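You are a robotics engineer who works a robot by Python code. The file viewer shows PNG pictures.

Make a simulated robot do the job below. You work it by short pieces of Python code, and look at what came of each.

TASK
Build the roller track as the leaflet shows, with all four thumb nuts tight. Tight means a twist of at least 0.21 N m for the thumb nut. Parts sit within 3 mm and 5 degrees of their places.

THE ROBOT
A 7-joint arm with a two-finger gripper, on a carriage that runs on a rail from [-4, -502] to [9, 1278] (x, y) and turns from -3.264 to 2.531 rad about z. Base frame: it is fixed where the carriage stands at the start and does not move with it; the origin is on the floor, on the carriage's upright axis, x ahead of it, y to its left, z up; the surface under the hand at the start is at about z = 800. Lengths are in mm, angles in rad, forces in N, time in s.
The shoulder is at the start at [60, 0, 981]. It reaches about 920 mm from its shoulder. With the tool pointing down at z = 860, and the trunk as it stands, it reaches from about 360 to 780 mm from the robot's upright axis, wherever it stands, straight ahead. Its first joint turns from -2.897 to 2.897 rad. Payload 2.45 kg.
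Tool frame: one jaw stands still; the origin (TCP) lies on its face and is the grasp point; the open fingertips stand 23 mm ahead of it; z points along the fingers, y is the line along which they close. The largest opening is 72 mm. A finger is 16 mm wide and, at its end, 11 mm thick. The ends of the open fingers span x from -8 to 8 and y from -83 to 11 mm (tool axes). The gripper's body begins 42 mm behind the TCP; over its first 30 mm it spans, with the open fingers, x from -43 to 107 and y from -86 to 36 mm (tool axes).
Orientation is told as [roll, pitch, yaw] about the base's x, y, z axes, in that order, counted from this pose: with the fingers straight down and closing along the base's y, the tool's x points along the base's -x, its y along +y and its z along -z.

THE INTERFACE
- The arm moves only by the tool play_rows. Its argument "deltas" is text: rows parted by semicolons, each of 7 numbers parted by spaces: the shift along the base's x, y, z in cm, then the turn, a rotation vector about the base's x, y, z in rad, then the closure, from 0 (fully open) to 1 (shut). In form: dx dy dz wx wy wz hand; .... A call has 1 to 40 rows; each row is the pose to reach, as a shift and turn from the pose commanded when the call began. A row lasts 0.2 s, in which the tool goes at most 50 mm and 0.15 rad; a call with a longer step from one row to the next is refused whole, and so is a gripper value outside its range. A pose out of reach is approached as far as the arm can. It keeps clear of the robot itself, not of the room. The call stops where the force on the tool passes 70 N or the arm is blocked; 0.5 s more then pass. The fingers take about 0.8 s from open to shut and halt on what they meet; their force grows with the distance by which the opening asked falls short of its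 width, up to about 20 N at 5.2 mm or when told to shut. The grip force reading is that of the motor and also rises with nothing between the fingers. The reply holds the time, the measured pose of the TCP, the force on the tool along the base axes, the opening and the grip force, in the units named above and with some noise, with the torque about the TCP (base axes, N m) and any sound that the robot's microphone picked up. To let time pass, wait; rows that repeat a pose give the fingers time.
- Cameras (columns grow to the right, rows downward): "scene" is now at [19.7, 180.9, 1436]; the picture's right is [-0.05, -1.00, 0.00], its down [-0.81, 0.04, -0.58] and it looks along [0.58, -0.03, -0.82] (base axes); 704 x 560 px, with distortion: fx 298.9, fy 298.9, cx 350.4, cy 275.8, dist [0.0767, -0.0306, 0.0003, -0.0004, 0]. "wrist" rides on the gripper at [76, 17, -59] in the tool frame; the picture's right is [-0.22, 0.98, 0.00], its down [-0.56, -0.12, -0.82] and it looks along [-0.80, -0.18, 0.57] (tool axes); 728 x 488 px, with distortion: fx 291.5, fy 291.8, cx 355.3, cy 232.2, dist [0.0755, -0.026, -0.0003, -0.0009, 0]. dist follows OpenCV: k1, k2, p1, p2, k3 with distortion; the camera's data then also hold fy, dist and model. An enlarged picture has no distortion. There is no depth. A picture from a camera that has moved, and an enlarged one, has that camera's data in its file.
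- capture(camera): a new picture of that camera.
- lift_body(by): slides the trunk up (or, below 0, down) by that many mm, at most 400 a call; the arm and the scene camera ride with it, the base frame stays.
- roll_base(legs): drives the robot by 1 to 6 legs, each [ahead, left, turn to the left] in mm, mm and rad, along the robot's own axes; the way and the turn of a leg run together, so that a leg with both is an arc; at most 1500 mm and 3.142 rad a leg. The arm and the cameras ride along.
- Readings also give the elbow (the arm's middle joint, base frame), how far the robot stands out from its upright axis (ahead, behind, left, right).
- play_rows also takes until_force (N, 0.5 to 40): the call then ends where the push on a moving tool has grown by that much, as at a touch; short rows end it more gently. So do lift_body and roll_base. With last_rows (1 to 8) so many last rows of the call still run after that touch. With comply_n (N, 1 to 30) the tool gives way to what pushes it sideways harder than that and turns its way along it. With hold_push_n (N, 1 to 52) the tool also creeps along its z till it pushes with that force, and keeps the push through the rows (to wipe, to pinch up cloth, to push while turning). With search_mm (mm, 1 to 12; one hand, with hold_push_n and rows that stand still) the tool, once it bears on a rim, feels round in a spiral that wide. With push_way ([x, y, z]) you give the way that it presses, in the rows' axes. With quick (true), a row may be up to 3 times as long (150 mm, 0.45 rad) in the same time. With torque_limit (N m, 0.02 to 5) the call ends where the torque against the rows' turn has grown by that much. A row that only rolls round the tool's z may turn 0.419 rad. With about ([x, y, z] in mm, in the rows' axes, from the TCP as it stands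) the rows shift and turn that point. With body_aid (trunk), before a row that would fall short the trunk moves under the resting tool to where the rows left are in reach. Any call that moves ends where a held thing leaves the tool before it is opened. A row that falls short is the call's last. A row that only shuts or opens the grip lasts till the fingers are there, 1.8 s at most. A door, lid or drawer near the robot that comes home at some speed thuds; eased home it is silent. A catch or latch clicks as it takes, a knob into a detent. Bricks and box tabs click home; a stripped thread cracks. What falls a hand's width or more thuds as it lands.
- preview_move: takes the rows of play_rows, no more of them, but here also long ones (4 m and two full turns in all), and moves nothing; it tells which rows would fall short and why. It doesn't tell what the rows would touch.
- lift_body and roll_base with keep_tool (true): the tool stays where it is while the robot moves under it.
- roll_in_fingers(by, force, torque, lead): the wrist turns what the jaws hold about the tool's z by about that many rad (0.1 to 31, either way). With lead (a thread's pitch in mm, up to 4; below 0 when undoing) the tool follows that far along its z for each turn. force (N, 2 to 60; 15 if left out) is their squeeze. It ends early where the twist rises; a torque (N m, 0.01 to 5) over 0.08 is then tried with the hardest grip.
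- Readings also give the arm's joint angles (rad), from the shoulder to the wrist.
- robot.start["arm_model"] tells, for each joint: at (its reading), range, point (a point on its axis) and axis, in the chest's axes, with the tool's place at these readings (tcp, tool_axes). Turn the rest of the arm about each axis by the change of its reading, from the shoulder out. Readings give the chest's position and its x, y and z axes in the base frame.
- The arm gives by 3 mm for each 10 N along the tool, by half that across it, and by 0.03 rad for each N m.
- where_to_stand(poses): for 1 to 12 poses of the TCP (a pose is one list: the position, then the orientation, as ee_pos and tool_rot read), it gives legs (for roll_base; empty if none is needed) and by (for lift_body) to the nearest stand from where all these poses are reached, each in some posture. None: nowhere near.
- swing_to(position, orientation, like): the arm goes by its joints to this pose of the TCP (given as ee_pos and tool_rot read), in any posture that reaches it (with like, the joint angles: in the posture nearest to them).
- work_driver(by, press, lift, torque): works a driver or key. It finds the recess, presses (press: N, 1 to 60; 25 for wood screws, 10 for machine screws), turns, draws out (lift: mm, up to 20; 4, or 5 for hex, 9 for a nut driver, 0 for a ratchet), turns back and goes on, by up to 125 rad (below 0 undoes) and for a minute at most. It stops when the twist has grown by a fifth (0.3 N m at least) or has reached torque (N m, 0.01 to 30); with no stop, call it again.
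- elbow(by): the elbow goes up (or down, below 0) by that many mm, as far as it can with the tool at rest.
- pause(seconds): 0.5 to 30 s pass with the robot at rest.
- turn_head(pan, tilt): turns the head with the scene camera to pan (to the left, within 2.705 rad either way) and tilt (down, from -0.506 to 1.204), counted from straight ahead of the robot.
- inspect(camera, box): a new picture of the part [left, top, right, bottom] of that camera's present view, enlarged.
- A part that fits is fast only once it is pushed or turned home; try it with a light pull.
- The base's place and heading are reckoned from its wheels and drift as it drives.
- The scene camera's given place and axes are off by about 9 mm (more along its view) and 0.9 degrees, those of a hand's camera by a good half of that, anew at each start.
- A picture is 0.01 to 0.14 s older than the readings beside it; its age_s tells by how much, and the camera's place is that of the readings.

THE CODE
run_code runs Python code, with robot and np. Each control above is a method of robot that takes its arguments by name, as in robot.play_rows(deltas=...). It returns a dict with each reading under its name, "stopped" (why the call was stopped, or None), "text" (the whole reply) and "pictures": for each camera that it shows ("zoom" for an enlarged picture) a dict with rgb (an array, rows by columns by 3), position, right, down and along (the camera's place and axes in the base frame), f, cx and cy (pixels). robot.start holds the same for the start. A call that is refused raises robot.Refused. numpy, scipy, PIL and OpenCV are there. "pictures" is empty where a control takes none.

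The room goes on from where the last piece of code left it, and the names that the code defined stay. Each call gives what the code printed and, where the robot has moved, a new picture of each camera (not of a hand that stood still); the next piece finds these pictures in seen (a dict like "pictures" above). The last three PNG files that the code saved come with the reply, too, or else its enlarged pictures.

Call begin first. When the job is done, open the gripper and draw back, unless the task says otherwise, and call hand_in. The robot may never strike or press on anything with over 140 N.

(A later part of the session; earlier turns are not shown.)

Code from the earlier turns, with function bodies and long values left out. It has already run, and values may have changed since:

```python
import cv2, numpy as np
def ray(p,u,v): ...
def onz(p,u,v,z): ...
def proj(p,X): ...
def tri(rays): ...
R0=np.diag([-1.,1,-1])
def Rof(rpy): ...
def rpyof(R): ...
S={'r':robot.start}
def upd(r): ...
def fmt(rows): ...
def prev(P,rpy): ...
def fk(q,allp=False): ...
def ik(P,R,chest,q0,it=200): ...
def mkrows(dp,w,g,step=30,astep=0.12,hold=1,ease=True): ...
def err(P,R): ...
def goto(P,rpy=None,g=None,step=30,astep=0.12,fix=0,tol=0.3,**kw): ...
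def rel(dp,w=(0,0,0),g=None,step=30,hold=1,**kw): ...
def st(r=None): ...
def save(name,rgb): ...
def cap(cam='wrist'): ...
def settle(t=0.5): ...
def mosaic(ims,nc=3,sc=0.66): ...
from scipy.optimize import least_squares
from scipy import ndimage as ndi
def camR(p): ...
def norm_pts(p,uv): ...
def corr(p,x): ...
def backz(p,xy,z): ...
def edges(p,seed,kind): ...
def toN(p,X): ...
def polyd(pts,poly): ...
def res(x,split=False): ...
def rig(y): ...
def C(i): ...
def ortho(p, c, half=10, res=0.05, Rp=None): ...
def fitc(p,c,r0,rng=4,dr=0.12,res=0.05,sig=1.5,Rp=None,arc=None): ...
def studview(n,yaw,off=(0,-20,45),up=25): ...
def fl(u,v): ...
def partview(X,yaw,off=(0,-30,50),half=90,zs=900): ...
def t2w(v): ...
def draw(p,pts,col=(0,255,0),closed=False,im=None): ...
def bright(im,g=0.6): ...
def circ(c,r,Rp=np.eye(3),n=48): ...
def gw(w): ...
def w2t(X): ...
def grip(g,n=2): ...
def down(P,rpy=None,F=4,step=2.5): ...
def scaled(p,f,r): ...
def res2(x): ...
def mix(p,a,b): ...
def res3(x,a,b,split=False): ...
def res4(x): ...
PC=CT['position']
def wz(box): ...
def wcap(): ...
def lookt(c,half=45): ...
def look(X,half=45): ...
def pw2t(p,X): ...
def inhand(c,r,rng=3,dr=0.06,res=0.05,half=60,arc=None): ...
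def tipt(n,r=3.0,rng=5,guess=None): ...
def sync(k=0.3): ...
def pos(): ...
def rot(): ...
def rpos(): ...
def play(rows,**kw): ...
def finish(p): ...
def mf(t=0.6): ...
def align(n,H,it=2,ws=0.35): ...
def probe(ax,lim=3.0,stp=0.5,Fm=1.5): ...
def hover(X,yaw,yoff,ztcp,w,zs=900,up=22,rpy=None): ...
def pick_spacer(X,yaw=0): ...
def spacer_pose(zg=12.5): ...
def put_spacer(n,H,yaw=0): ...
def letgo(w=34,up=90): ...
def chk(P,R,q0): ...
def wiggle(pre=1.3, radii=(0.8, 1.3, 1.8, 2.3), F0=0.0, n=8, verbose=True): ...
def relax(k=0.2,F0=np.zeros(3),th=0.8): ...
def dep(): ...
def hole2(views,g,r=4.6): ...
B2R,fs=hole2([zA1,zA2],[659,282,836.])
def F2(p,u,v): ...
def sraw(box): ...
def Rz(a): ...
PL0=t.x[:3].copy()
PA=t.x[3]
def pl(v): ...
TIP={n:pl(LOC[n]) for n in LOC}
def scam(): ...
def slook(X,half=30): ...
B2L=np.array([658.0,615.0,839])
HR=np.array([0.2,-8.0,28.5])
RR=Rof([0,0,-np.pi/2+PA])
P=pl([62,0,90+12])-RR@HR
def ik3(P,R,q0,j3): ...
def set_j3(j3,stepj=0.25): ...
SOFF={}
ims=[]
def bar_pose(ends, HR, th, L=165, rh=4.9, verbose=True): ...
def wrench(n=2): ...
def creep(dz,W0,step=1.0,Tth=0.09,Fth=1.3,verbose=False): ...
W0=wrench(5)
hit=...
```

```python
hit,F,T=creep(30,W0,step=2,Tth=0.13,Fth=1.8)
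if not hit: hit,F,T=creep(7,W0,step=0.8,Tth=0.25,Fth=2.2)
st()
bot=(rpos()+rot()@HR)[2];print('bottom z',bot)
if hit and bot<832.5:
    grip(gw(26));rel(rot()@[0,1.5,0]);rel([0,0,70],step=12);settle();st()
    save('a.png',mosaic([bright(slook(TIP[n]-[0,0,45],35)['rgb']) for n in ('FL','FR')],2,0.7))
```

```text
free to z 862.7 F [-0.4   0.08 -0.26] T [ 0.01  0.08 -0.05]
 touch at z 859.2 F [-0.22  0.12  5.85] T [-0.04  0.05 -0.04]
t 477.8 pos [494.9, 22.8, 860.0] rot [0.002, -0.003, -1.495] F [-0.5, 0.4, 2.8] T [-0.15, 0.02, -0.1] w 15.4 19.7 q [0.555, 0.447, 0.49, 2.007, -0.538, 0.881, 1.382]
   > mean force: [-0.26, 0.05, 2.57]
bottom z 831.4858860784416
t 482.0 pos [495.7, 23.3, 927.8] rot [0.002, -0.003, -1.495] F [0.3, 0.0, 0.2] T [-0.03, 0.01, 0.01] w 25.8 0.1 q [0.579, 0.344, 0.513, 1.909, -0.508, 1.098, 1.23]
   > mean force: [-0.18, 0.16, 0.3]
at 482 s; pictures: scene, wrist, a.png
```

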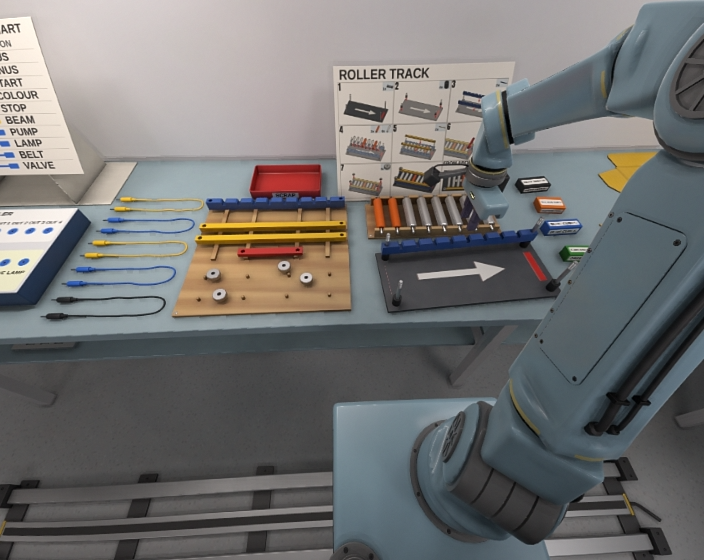

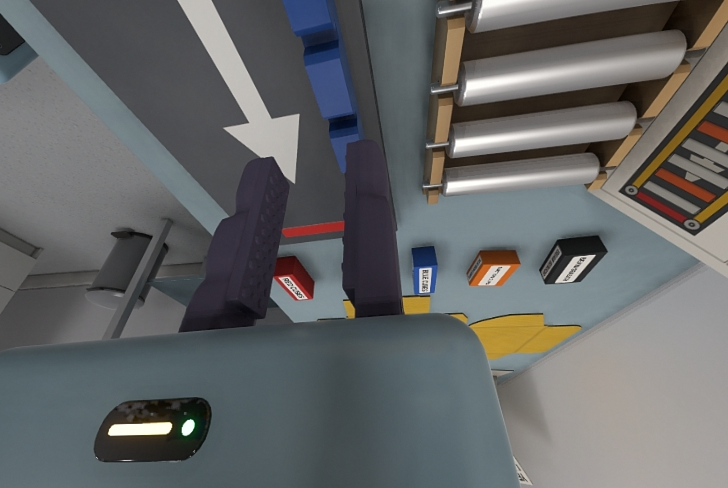

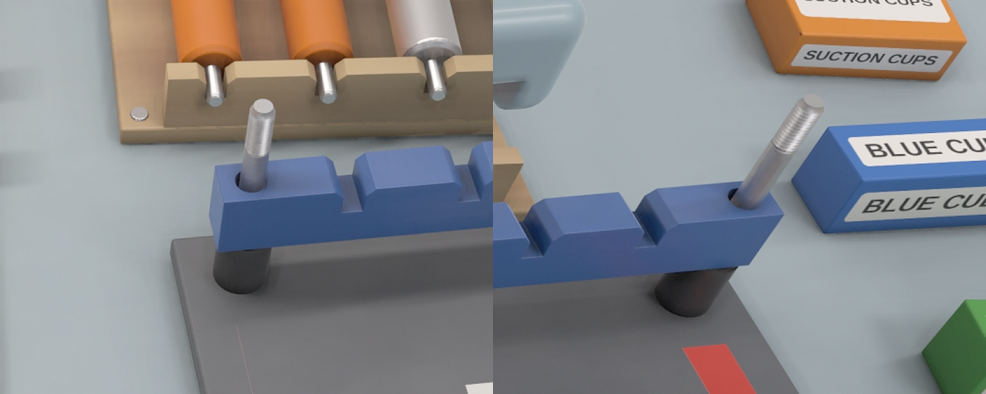

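```python
M2=(B2L+B2R)/2;a=np.arctan2(*(B2L-B2R)[[1,0]])-np.pi/2;print(M2,a)
goto([495,23,950]);goto([540,400,930],[0,0,-np.pi/2+a]);goto([640,449,885],step=20);st();print(S['r']['elbow'])
goto([M2[0]+11,M2[1],870],step=10);settle();st();print(S['r']['elbow'])
z=wz([200,0,560,241]);print(pw2t(z,M2));save('a.png',bright(ortho(z['T'],[0,-10,pw2t(z,M2)[2]],(55,25),0.1,R0)))
```

```text
[657.22 449.68 839.03] -0.0046948042958028235
t 488.2 pos [639.3, 447.5, 886.2] rot [-0.007, 0.003, -1.579] F [0.3, -0.5, -0.3] T [-0.01, -0.03, -0.02] w 25.8 0.1 q [-0.384, 0.981, 0.428, 0.853, -0.846, 1.639, 1.792]
   > joints allow a turn about the tool's z of: [2.618, -4.887]
[385.6, 247.2, 1099.8]
t 490.1 pos [670.6, 449.7, 870.8] rot [-0.007, 0.003, -1.581] F [0.9, -0.2, 0.3] T [-0.01, -0.01, 0.0] w 25.8 0.0 q [-0.417, 1.101, 0.386, 0.623, -0.883, 1.759, 1.672]
   > mean force: [0.1, -0.08, 0.26]
[402.7, 267.5, 1054.2]
[ -0.68 -11.9   31.48]
at 490 s; pictures: scene, wrist, a.png
```

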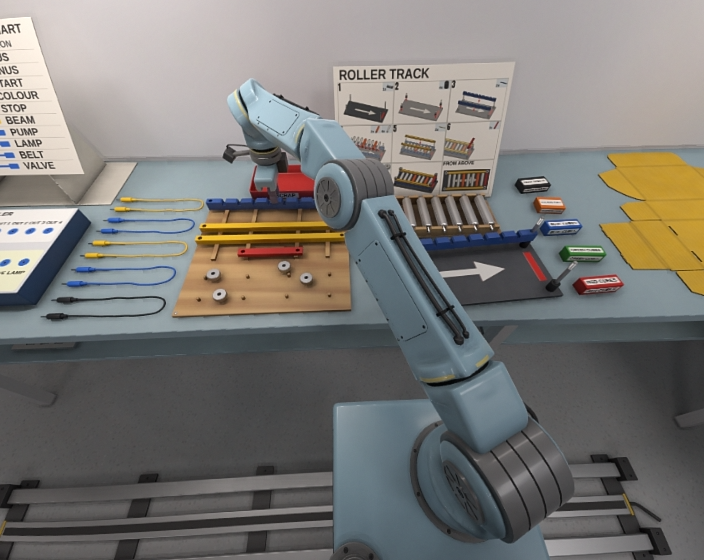

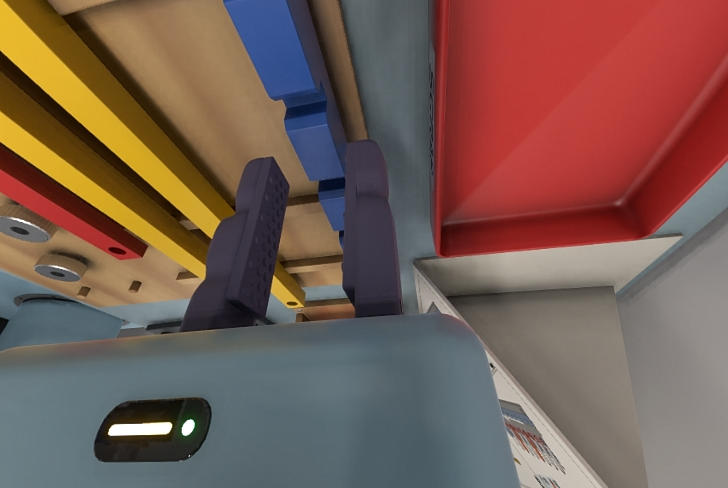

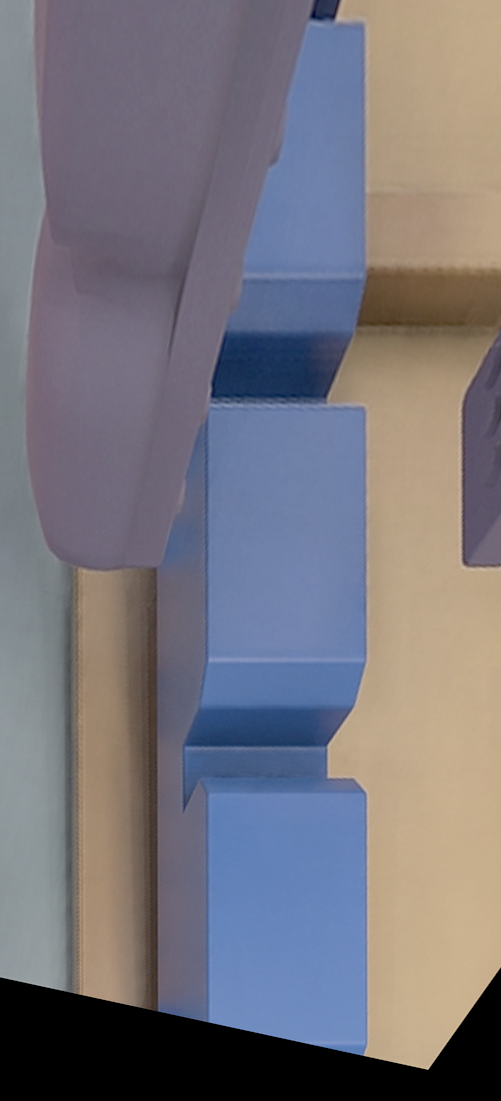

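```python
rel(rot()@[-1.5,-3.5,0]);r=rel([0,0,843.5-pos()[2]],step=3,until_force=4);print(mf());st()
z=wz([200,0,560,241]);ia=bright(ortho(z['T'],[0,-8,pw2t(z,M2)[2]],(55,25),0.1,R0))
assert not r['stopped']
rel(rot()@[0,-1.2,0]);grip(1.0);print(mf());st()
rel([0,0,12],step=2);print(mf());st()
rel([-10,0,25],step=6);rel([-50,0,25],step=10);print(mf(1.0));st()
z=wz([180,0,560,255]);save('a.png',np.hstack([ia,bright(ortho(z['T'],[0,-8,4.5],(55,25),0.1,R0))]))
```

```text
[ 0.07  0.4  -0.07]
t 494.1 pos [664.6, 448.1, 844.9] rot [-0.007, 0.003, -1.581] F [-0.5, 0.1, -0.2] T [-0.06, -0.02, -0.02] w 25.8 0.1 q [-0.382, 1.094, 0.445, 0.74, -0.888, 1.639, 1.768]
   > mean force: [0.07, 0.4, -0.07]
[-0.29  0.47 -0.41]
t 496.1 pos [663.5, 449.6, 844.8] rot [-0.007, 0.002, -1.576] F [0.0, -0.8, 0.8] T [0.01, 0.02, 0.04] w 15.6 20.2 q [-0.38, 1.089, 0.447, 0.754, -0.885, 1.63, 1.775]
   > mean force: [-0.29, 0.47, -0.41]
[ 0.2  -0.08 -2.94]
t 498.7 pos [664.9, 447.7, 856.1] rot [-0.007, 0.002, -1.576] F [-0.6, -0.3, -4.7] T [0.02, -0.02, 0.0] w 15.6 20.3 q [-0.386, 1.082, 0.436, 0.726, -0.888, 1.669, 1.749]
   > mean force: [0.2, -0.08, -2.94]
[-0.18  0.05 -3.2 ]
t 503.3 pos [604.8, 447.4, 905.8] rot [-0.007, 0.002, -1.576] F [-0.9, -0.1, -3.0] T [-0.01, -0.04, 0.04] w 15.6 19.9 q [-0.361, 0.867, 0.463, 1.045, -0.813, 1.553, 1.892]
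   > mean force: [-0.18, 0.05, -3.2]
at 503 s; pictures: scene, wrist, a.png
```

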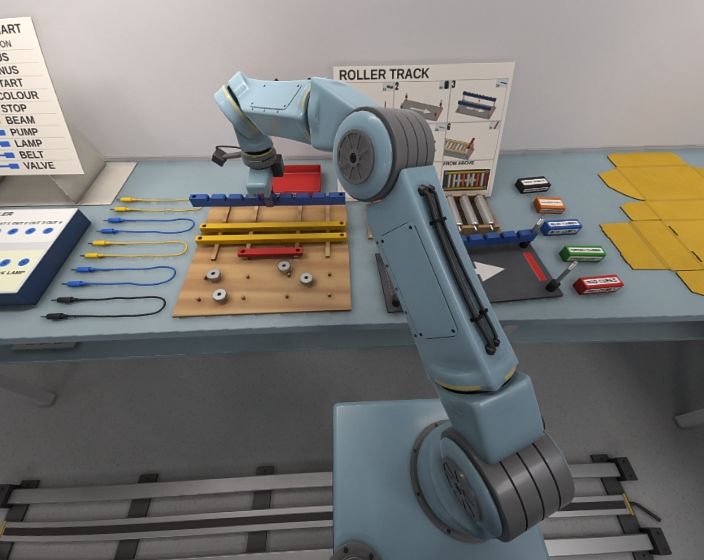

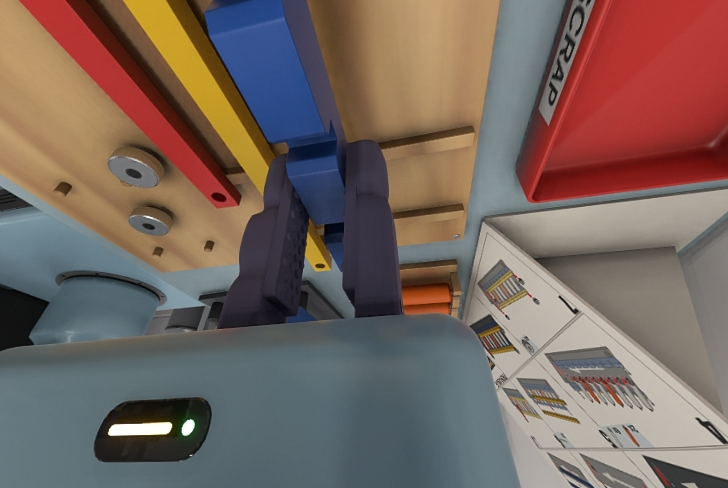

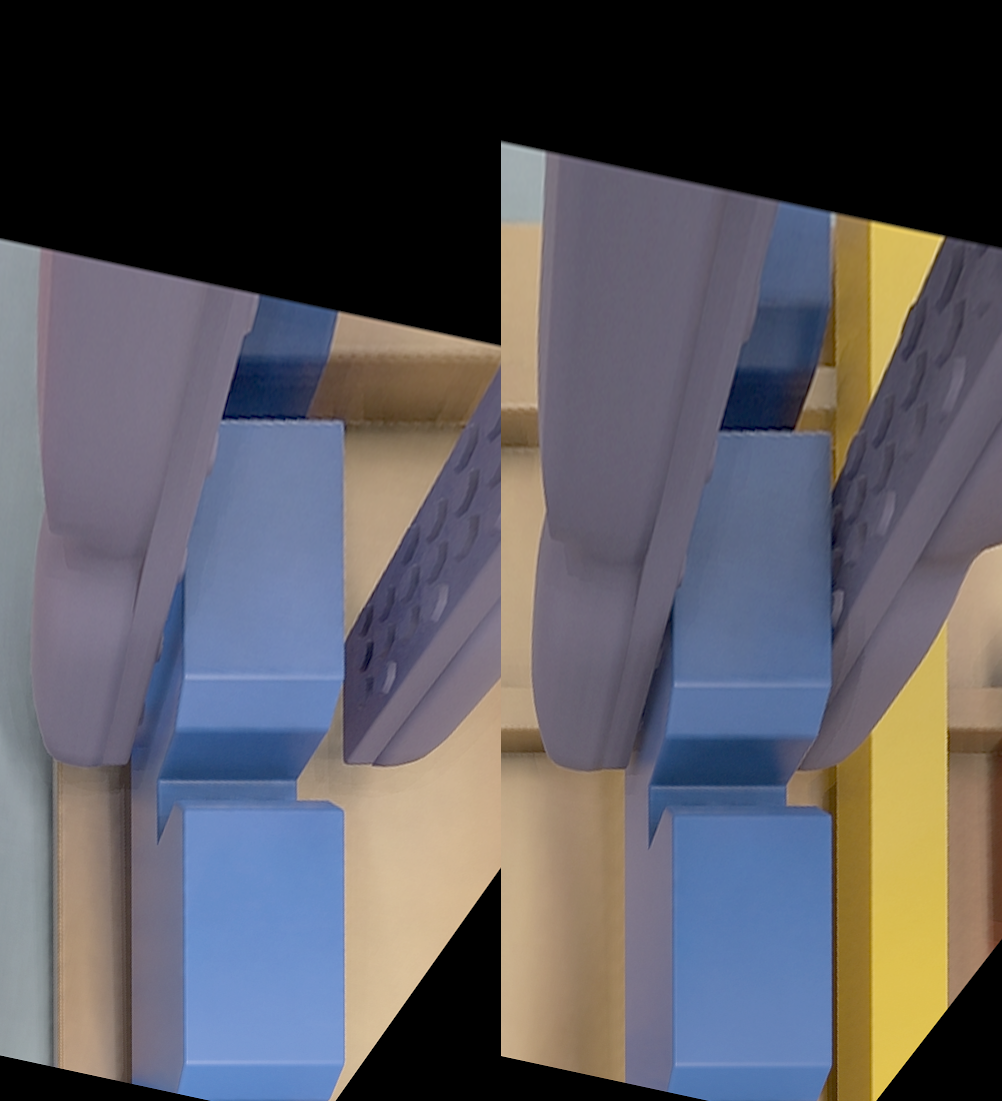

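```python
HR=np.array([0.7,-8.1,28.5])
goto([520,420,945],step=15);goto([470,350,962],RR,step=18)
P=pl([-62,0,90+10])-RR@HR;goto([P[0],P[1],962],RR,step=20);st();print(S['r']['elbow'])
set_j3(0.75);st()
goto(P,RR,step=6);W0=wrench(5);print(W0);st()
eA,eB,x=bar_pose(('NL','NR'),HR,24)
```

```text
t 511.7 pos [372.3, 15.0, 961.9] rot [0.003, -0.003, -1.504] F [0.0, -0.1, -4.0] T [-0.01, -0.04, 0.01] w 15.6 20.3 q [0.545, 0.0, 0.281, 2.208, -0.295, 1.087, 0.946]
   > joints allow a turn about the tool's z of: [1.92, -3.84]
[99.3, 90.3, 1303.8]
t 514.1 pos [373.3, 14.2, 960.5] rot [0.003, -0.004, -1.504] F [0.3, 0.4, -2.9] T [-0.01, -0.03, -0.03] w 15.6 19.8 q [0.545, 0.002, 0.279, 2.21, -0.295, 1.084, 0.946]
(array([ 0.1 ,  0.16, -3.24]), array([-0.  , -0.02,  0.  ]))
t 518.4 pos [371.8, 13.5, 937.1] rot [0.003, -0.004, -1.504] F [0.7, 0.1, -3.8] T [0.01, 0.0, 0.02] w 15.6 19.7 q [0.539, 0.037, 0.279, 2.258, -0.278, 0.984, 0.991]
   > mean force: [0.07, 0.17, -3.13]
  NL raw offset [ 0.96  1.42 43.77]
  NR raw offset [ 0.59  0.27 34.07]
  NL [ 1.32  1.25 19.27] NR [-0.1   1.15 10.91] cost 2.1 dc [0.65 1.32 0.17] dyaw,dpit mrad [-3.46 -4.05]
at 518 s; pictures: scene, wrist, m.png
```

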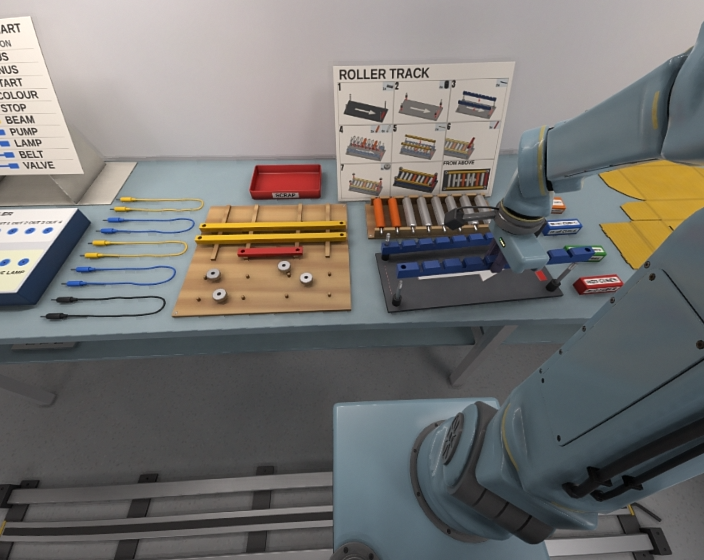

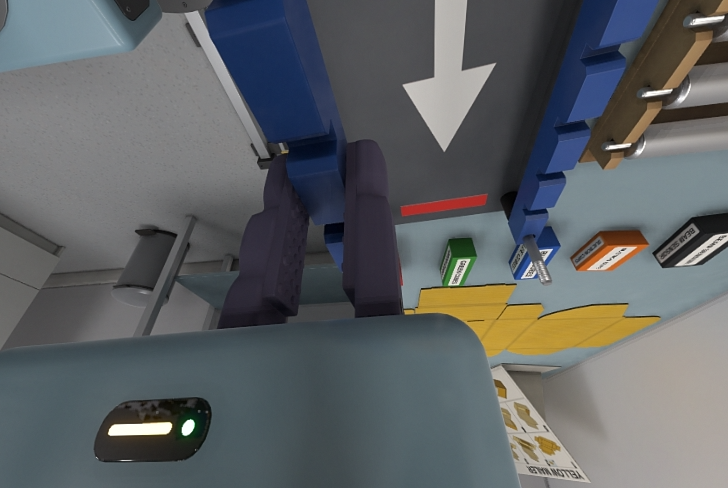

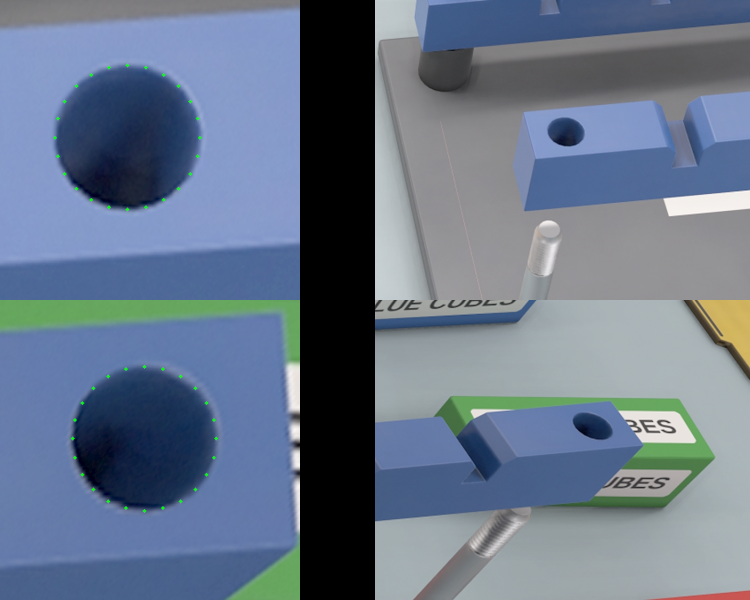

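```python
def bar_fix(ends,HR,th,L=165,gain=0.75,tol=0.45,**kw):
    settle();eA,eB,x=bar_pose(ends,HR,th,L,verbose=False,**kw);print(' ',ends[0],eA,ends[1],eB)
    c=(eA+eB)[:2]/2;u=(TIP[ends[0]]-TIP[ends[1]])[:2];u/=np.linalg.norm(u);n=np.array([-u[1],u[0]])
    dy=((eA-eB)[:2]@n)/(2*L)
    if max(np.linalg.norm(eA[:2]),np.linalg.norm(eB[:2]))>tol: rel([-gain*c[0],-gain*c[1],0],[0,0,-gain*dy],hold=0)
    return eA,eB
ends=('NL','NR')
bar_fix(ends,HR,24);rel([0,0,-7],step=4);eA,eB=bar_fix(ends,HR,24)
for dz in (9,9,9,10):
    hit,F,T=creep(dz,W0)
    if hit: break
    if dz!=10: eA,eB=bar_fix(ends,HR,24,tol=0.7)
eA,eB,x=bar_pose(ends,HR,24)
```

```text
NL [ 1.32  1.25 19.28] NR [-0.09  1.16 10.9 ]
  NL [-0.3  -0.22 12.74] NR [ 1.22 -0.11  4.04]
 free to z 922.0 F [-0.09 -0.44 -0.11] T [-0.03 -0.01  0.01]
  NL [0.74 0.41 4.69] NR [-0.31  0.34 -4.42]
 free to z 912.5 F [-0.1  -0.02  0.3 ] T [0.03 0.   0.01]
  NL [ 0.91 -0.19 -5.06] NR [ -0.32  -0.27 -13.85]
 free to z 903.3 F [-0.13 -0.47  0.25] T [ 0.01 -0.02 -0.03]
  NL [ -0.81   0.55 -14.47] NR [  0.19   0.63 -22.59]
 free to z 893.2 F [ 0.21 -0.35 -0.24] T [ 0.   -0.02  0.03]
  NL raw offset [-1.08  0.51 -0.21]
  NR raw offset [ 1.03  0.04 -9.53]
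  NL [ -0.96   0.42 -24.42] NR [  0.63   0.54 -33.01] cost 2.2 dc [0.93 1.33 0.16] dyaw,dpit mrad [-0.88 -2.2 ]
at 547 s; pictures: scene, wrist, m.png
```

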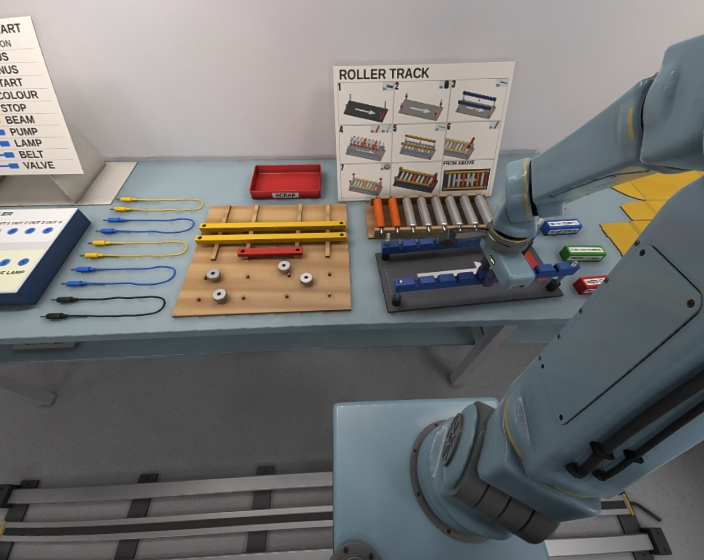

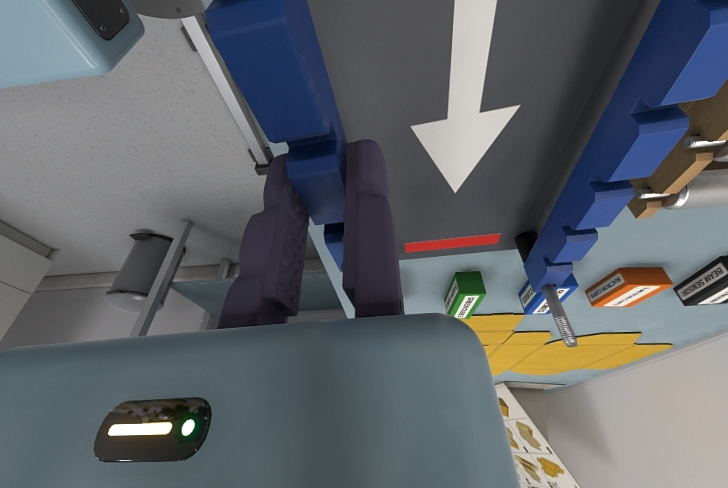

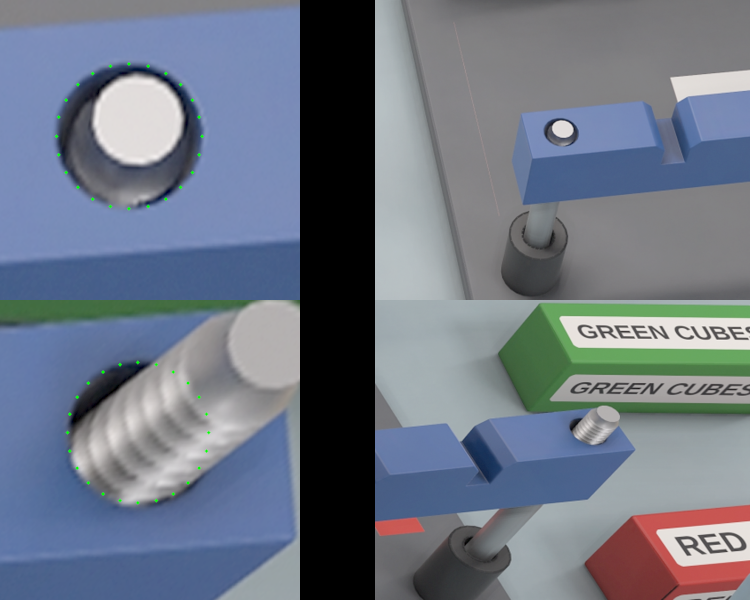

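```python
hit,F,T=creep(30,W0,step=2,Tth=0.13,Fth=1.8)
if not hit: hit,F,T=creep(7,W0,step=0.8,Tth=0.25,Fth=2.2)
bot=(rpos()+rot()@HR)[2];print('bottom z',bot)
assert hit and bot<832.5
grip(gw(26));rel(rot()@[0,1.5,0]);rel([0,0,80],step=12);settle();st()
save('a.png',mosaic([bright(slook(TIP[n]-[0,0,45],35)['rgb']) for n in ('NL','NR')],2,0.7))
goto([480,60,945],[0,0,0],g=gw(60));goto([560,120,925]);settle();st();RO1=wcap();zR1=wz([150,0,600,302]);save('b.png',bright(zR1['rgb'])[::-1,::-1])
```

```text
free to z 863.8 F [-0.05 -0.02 -0.  ] T [-0.02 -0.01  0.02]
 touch at z 859.8 F [ 0.14 -0.47  3.11] T [-0.09 -0.01 -0.07]
bottom z 831.705414809465
t 565.2 pos [372.1, 13.7, 939.0] rot [-0.001, 0.0, -1.497] F [0.3, 0.2, -0.3] T [0.01, 0.01, -0.01] w 25.7 0.1 q [0.517, 0.037, 0.251, 2.25, -0.281, 1.0, 0.974]
   > mean force: [0.22, 0.32, -0.14]
t 570.8 pos [559.4, 119.4, 924.5] rot [0.002, -0.002, 0.002] F [-1.0, 0.5, 0.5] T [0.04, 0.01, 0.02] w 59.3 0.1 q [0.305, 0.475, 0.482, 1.714, -0.576, 1.189, -0.065]
   > mean force: [0.15, -0.48, 0.36]
at 571 s; pictures: scene, wrist, a.png, b.png
```

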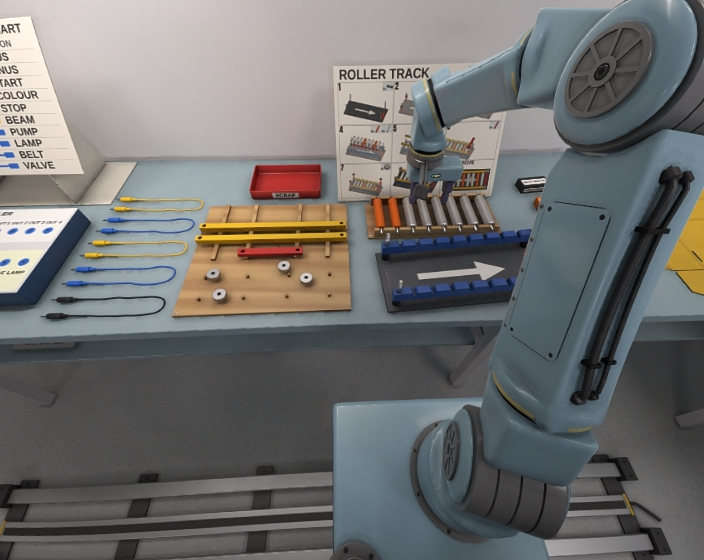

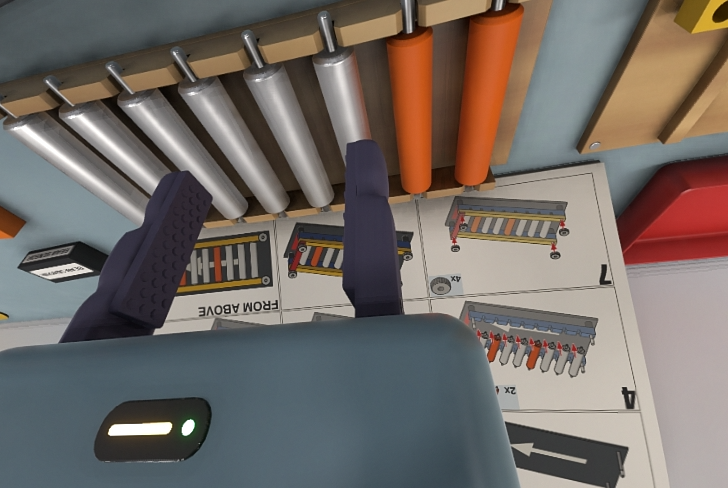

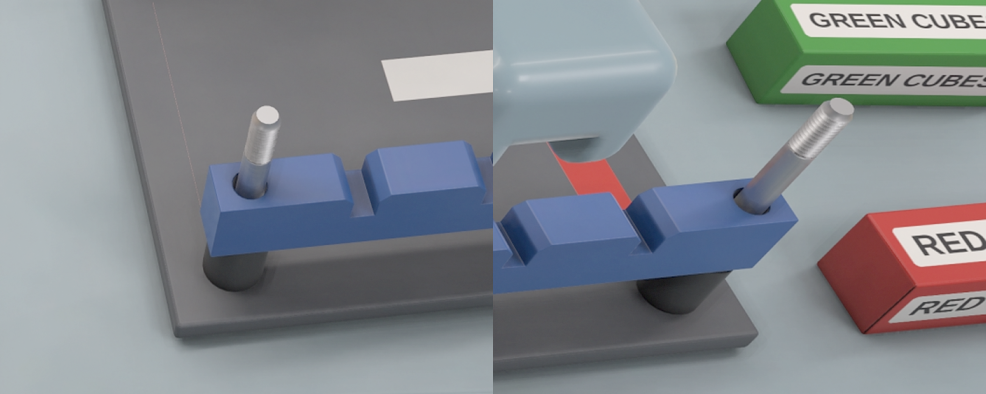

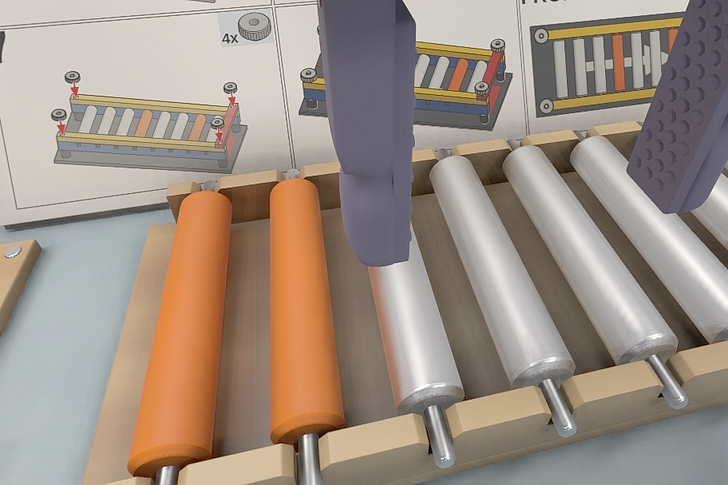

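```python
zl=wz([170,215,290,315]);save('c.png',bright(zl['rgb'],0.8)[::-1,::-1])
goto([545,50,925]);settle();RO2=wcap();zR2=wz([190,0,640,302]);save('b.png',bright(zR2['rgb'])[::-1,::-1])
goto([560,60,930],[0,0,-1.5]);settle();RO3=wcap();zR3=wz([280,0,728,302]);save('a.png',bright(zR3['rgb'])[::-1,::-1])
```

```text
at 577 s; pictures: scene, wrist, c.png, b.png, a.png
```

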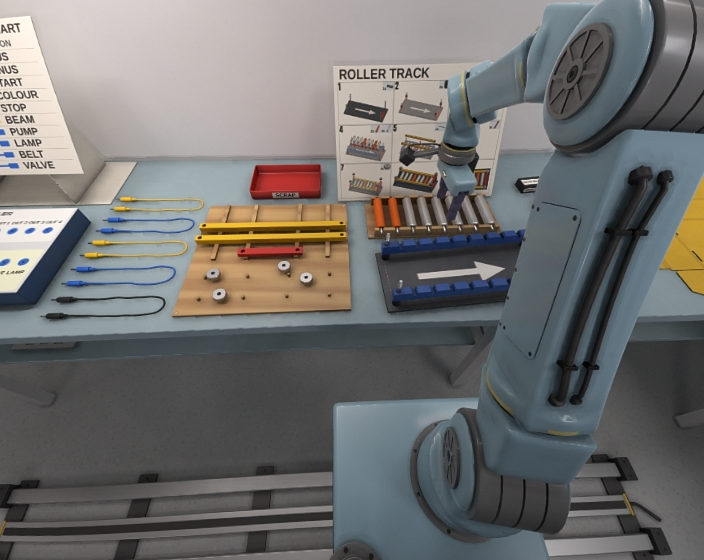

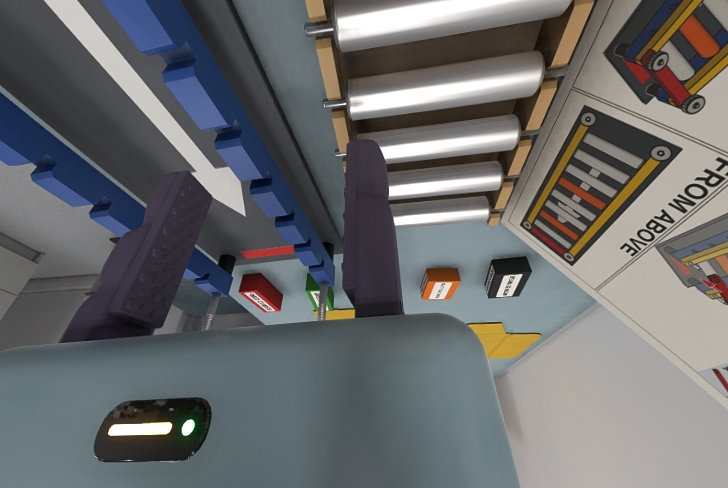

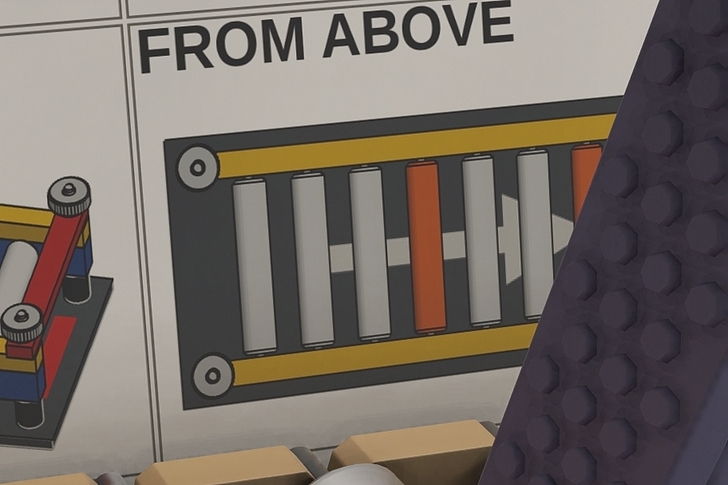

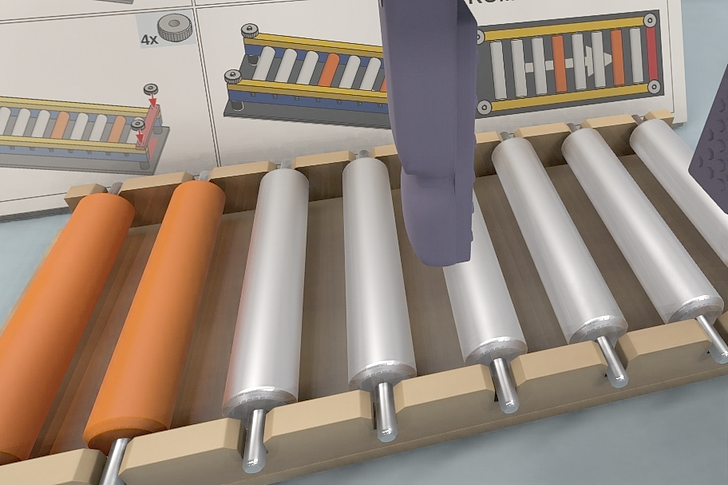

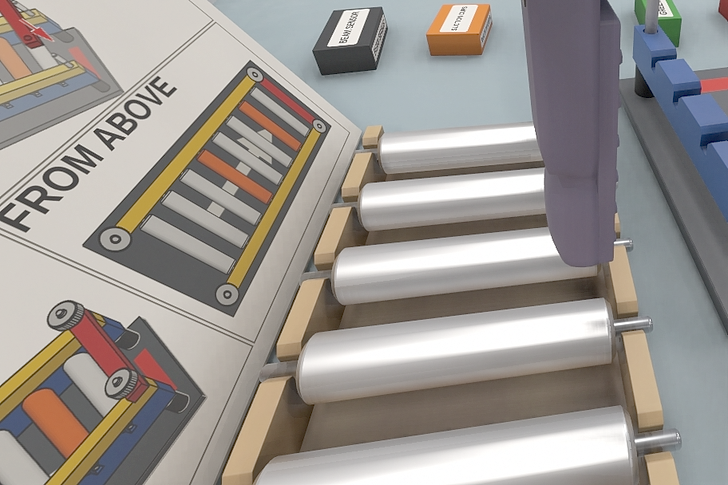

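```python
for nm,o in [('r3',[(zR1,444,461),(zR2,253,465)]),('r4',[(zR1,566,430),(zR2,387,435),(zR3,679,439)]),('r5',[(zR1,679,401),(zR2,509,407),(zR3,650,323)]),('r6',[(zR2,618,381),(zR3,632,243)])]:
    X,e=tri([F2(*a) for a in o]);print(nm,X,np.round(e,2))
zr=X[2]
save('a.png',bright(ortho(zR3,[605,20,zr],(85,80),0.2)))
save('b.png',bright(ortho(RO1,[605,60,zr],(85,165),0.25)))
save('c.png',bright(ortho(RO2,[605,60,zr],(85,165),0.25)))
```

```text
r3 [538.85 112.08 826.79] [0.39 0.39]
r4 [539.15  74.15 825.61] [0.49 0.66 0.19]
r5 [539.09  36.1  825.84] [0.7  0.98 0.39]
r6 [538.57  -0.35 826.05] [0.48 0.48]
at 577 s; pictures: a.png, b.png, c.png
```

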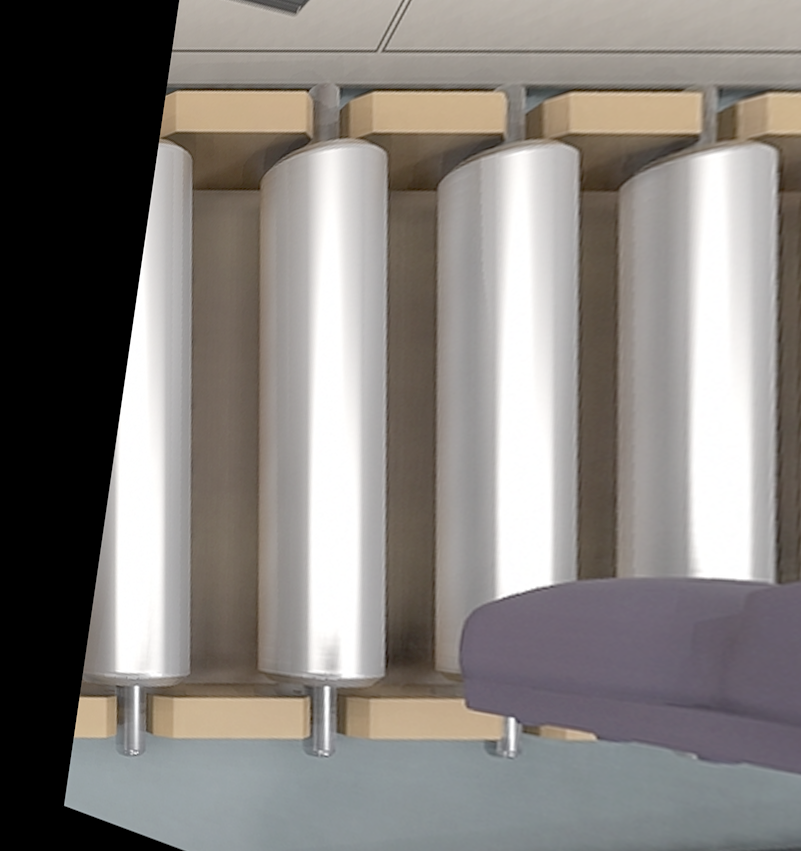

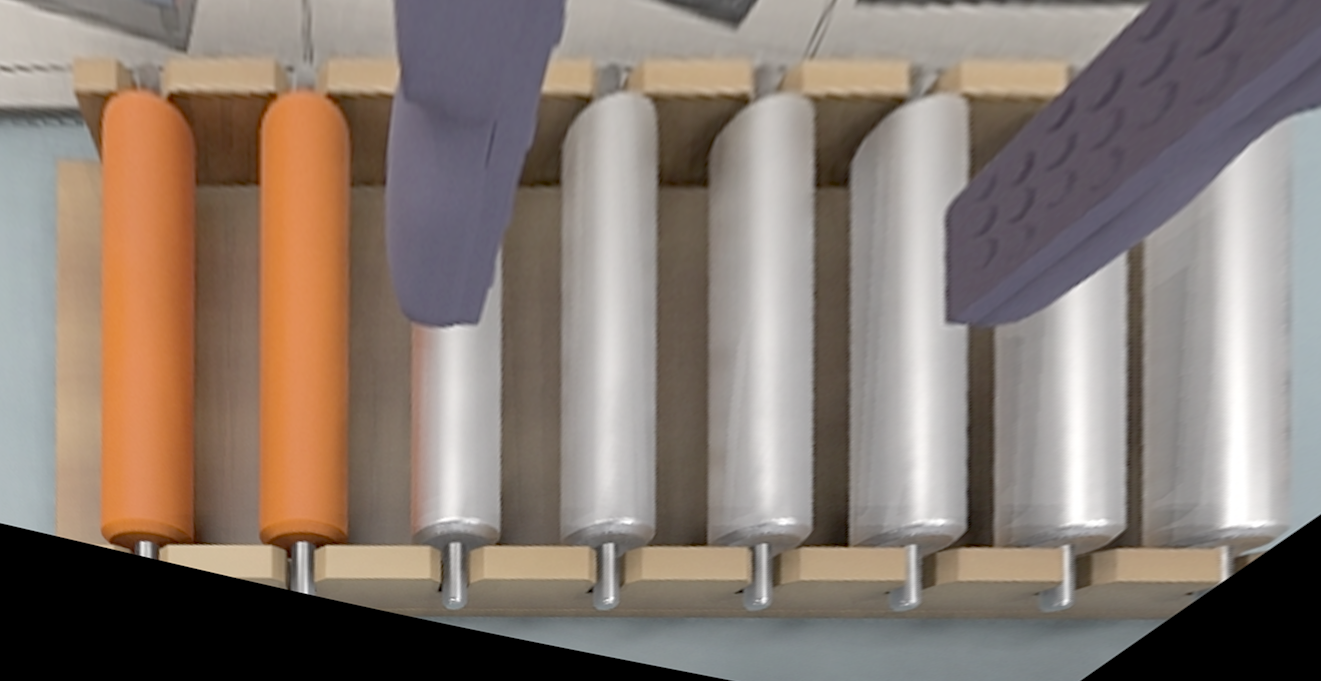

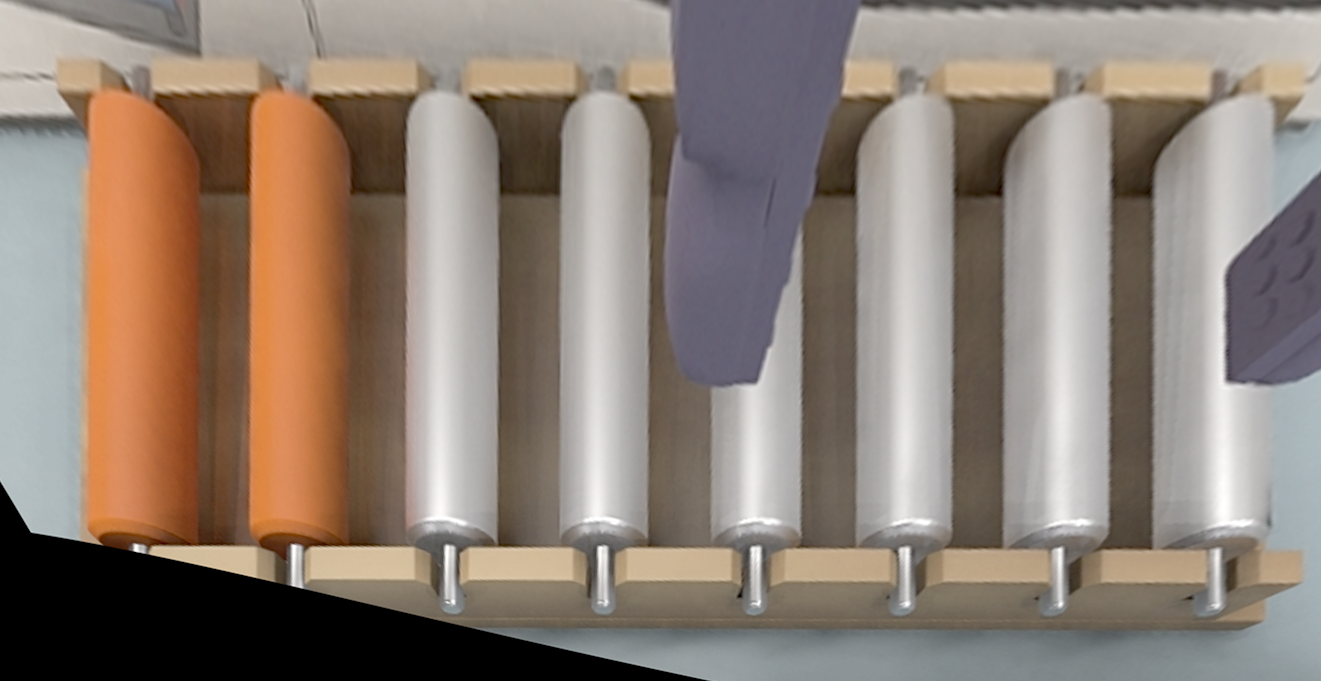

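```python
RY=[188.2,150.0,112.1,74.1,36.1,-1.6,-39.7,-77.8];RX=[606.0+0.0047*(y-36) for y in RY];RZ=826.0
def roller_y(z,zc):
    # lateral place of the roller under the hand, from its two outline edges
    T=z['T'];out=[]
    for x in (30,22,14):
        im=ortho(T,[x,-13,zc],(2,20),0.05,R0).astype(float).mean(0);g=np.linalg.norm(np.gradient(ndi.gaussian_filter1d(im,2,axis=0),axis=0),axis=1)
        ys=-13+20-np.arange(len(g))*0.05;best=(0,)
        for yc in np.arange(-18,-8,0.05):
            dy=yc-PC[1];dz=zc-PC[2];th=np.arctan2(dy,dz);al=np.arcsin(11/np.hypot(dy,dz))
            e=[PC[1]+dz*np.tan(th+s_*al) for s_ in(1,-1)];sc=np.sqrt(np.interp(e,ys[::-1],g[::-1])).sum()
            if sc>best[0]: best=(sc,yc)
        out.append(best[1])
    return np.array(out)
def pick_roller(i):
    X=np.array([RX[i],RY[i],RZ]);R=Rof([0,0,-0.0047])
    goto([pos()[0],pos()[1],max(pos()[2],935)]);P=X-R@[0,-13,17]
    goto([P[0]-20,P[1],930],R,g=gw(26.5));goto(P+[0,0,24],R,step=15);settle()
    z=wz([190,0,490,201]);ys=roller_y(z,pw2t(z,X)[2]);print('hover',ys,pw2t(z,X))
    save('a.png',bright(z['rgb']))
    dy=np.median(ys)+13;assert abs(dy)<3
    rel([0,dy,0]);r=rel([0,0,P[2]-pos()[2]],step=2,until_force=3.5);print(mf(),rpos());assert not r['stopped']
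    rel([0,-1.3,0],hold=0);grip(1.0);F=mf();print('grip',F,S['r']['gripper_width'])
    rel([0,0,16],step=3);W=wrench(2);print(W);rel([-5,0,35],step=10);goto([pos()[0]-25,pos()[1],935],step=15);settle();st()
pick_roller(2)
z=wz([180,0,500,320]);save('b.png',bright(z['rgb']))
```

```text
hover [-14.6 -14.6 -14.6] [ -0.02 -13.42  41.8 ]
[ 0.39 -0.08  0.03] [605.3 123.2 843.5]
grip [-0.02 -1.3   0.  ] 20.7
(array([-0.08,  0.35, -0.84]), array([ 0.01, -0.01, -0.01]))
t 596.6 pos [576.8, 121.0, 934.3] rot [0.001, 0.005, -0.008] F [0.4, 0.2, -0.7] T [0.0, 0.0, 0.0] w 20.7 20.2 q [0.288, 0.504, 0.48, 1.63, -0.606, 1.262, -0.08]
   > mean force: [0.58, 0.35, -0.64]
at 597 s; pictures: scene, wrist, a.png, b.png
```

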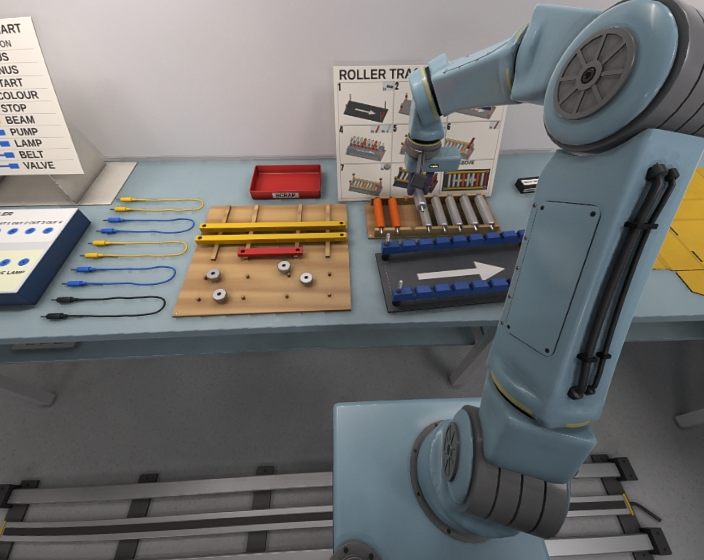

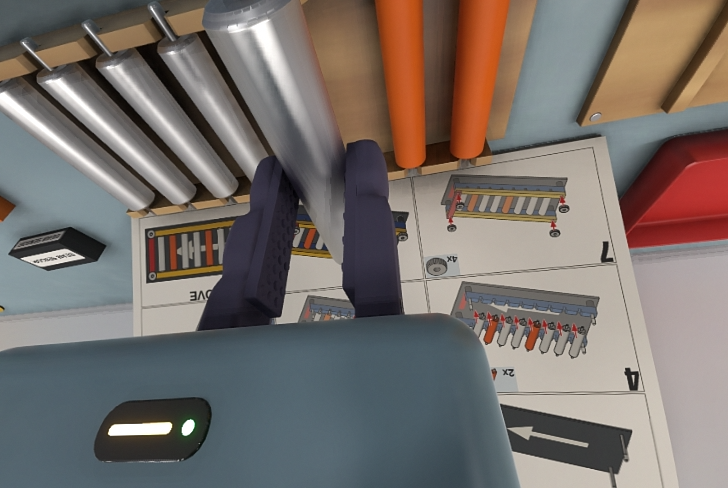

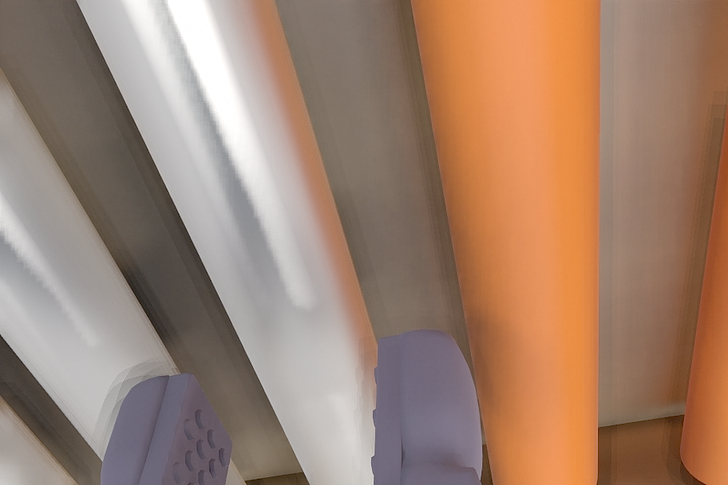

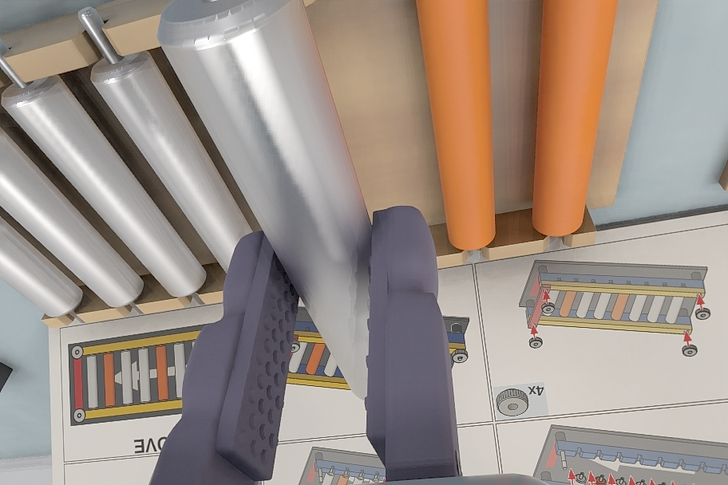

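```python
def roller_end(zc=17.3):
    z=wz([180,0,340,107]);T=z['T'];yc=-S['r']['gripper_width']/2
    f=ndi.gaussian_filter(z['rgb'].astype(np.float32),(2,2,0));gy,gx=np.gradient(f,axis=(0,1));g=np.sqrt((gx**2+gy**2).sum(2)).astype(np.float32)
    # where the left outline leaves the straight side of the body
    im=bright(z['rgb'])
    for x_,col in [(48,(255,0,0)),(50,(0,255,0)),(52,(0,0,255))]:
        t=np.linspace(-2.0,1.3,30);im=draw(T,np.c_[np.full(30,x_),yc+11*np.sin(t),zc-11*np.cos(t)],col,im=im)
    return z,im
z,im=roller_end();save('a.png',im);REF_END=z['rgb'].copy()
RT_=Rof([0,0,PA]);HRo=np.array([0,-10.35,17.3])
def slot(k): return pl([0,133-38*(k-1),0])+[0,0,847.4-PL0[2]]
P=slot(1)-RT_@HRo
goto([P[0],P[1],935],RT_,step=20);goto(P+[0,0,24],RT_,step=12);settle();st()
zs=slook(slot(1)+[0,0,12],62);im=bright(zs['rgb']);c=pos()+rot()@HRo
for x_ in (-67,-53,53,67): im=draw(zs,circ(c+rot()@[x_,0,0],3 if abs(x_)>60 else 9,rot()[:,[1,2,0]]),im=im)
for x_ in (-54,54): im=draw(zs,pl([[x_,165,46],[x_,100,46]]),(255,0,0),im=im)
save('b.png',im)
```

```text
t 601.2 pos [416.1, 161.3, 888.0] rot [0.003, -0.002, 0.073] F [0.2, -0.2, -0.6] T [0.0, 0.03, 0.06] w 20.7 20.1 q [0.335, 0.237, 0.581, 2.229, -0.412, 0.84, 0.084]
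   > mean force: [-0.02, -0.25, -0.69]
at 601 s; pictures: scene, wrist, a.png, b.png
```

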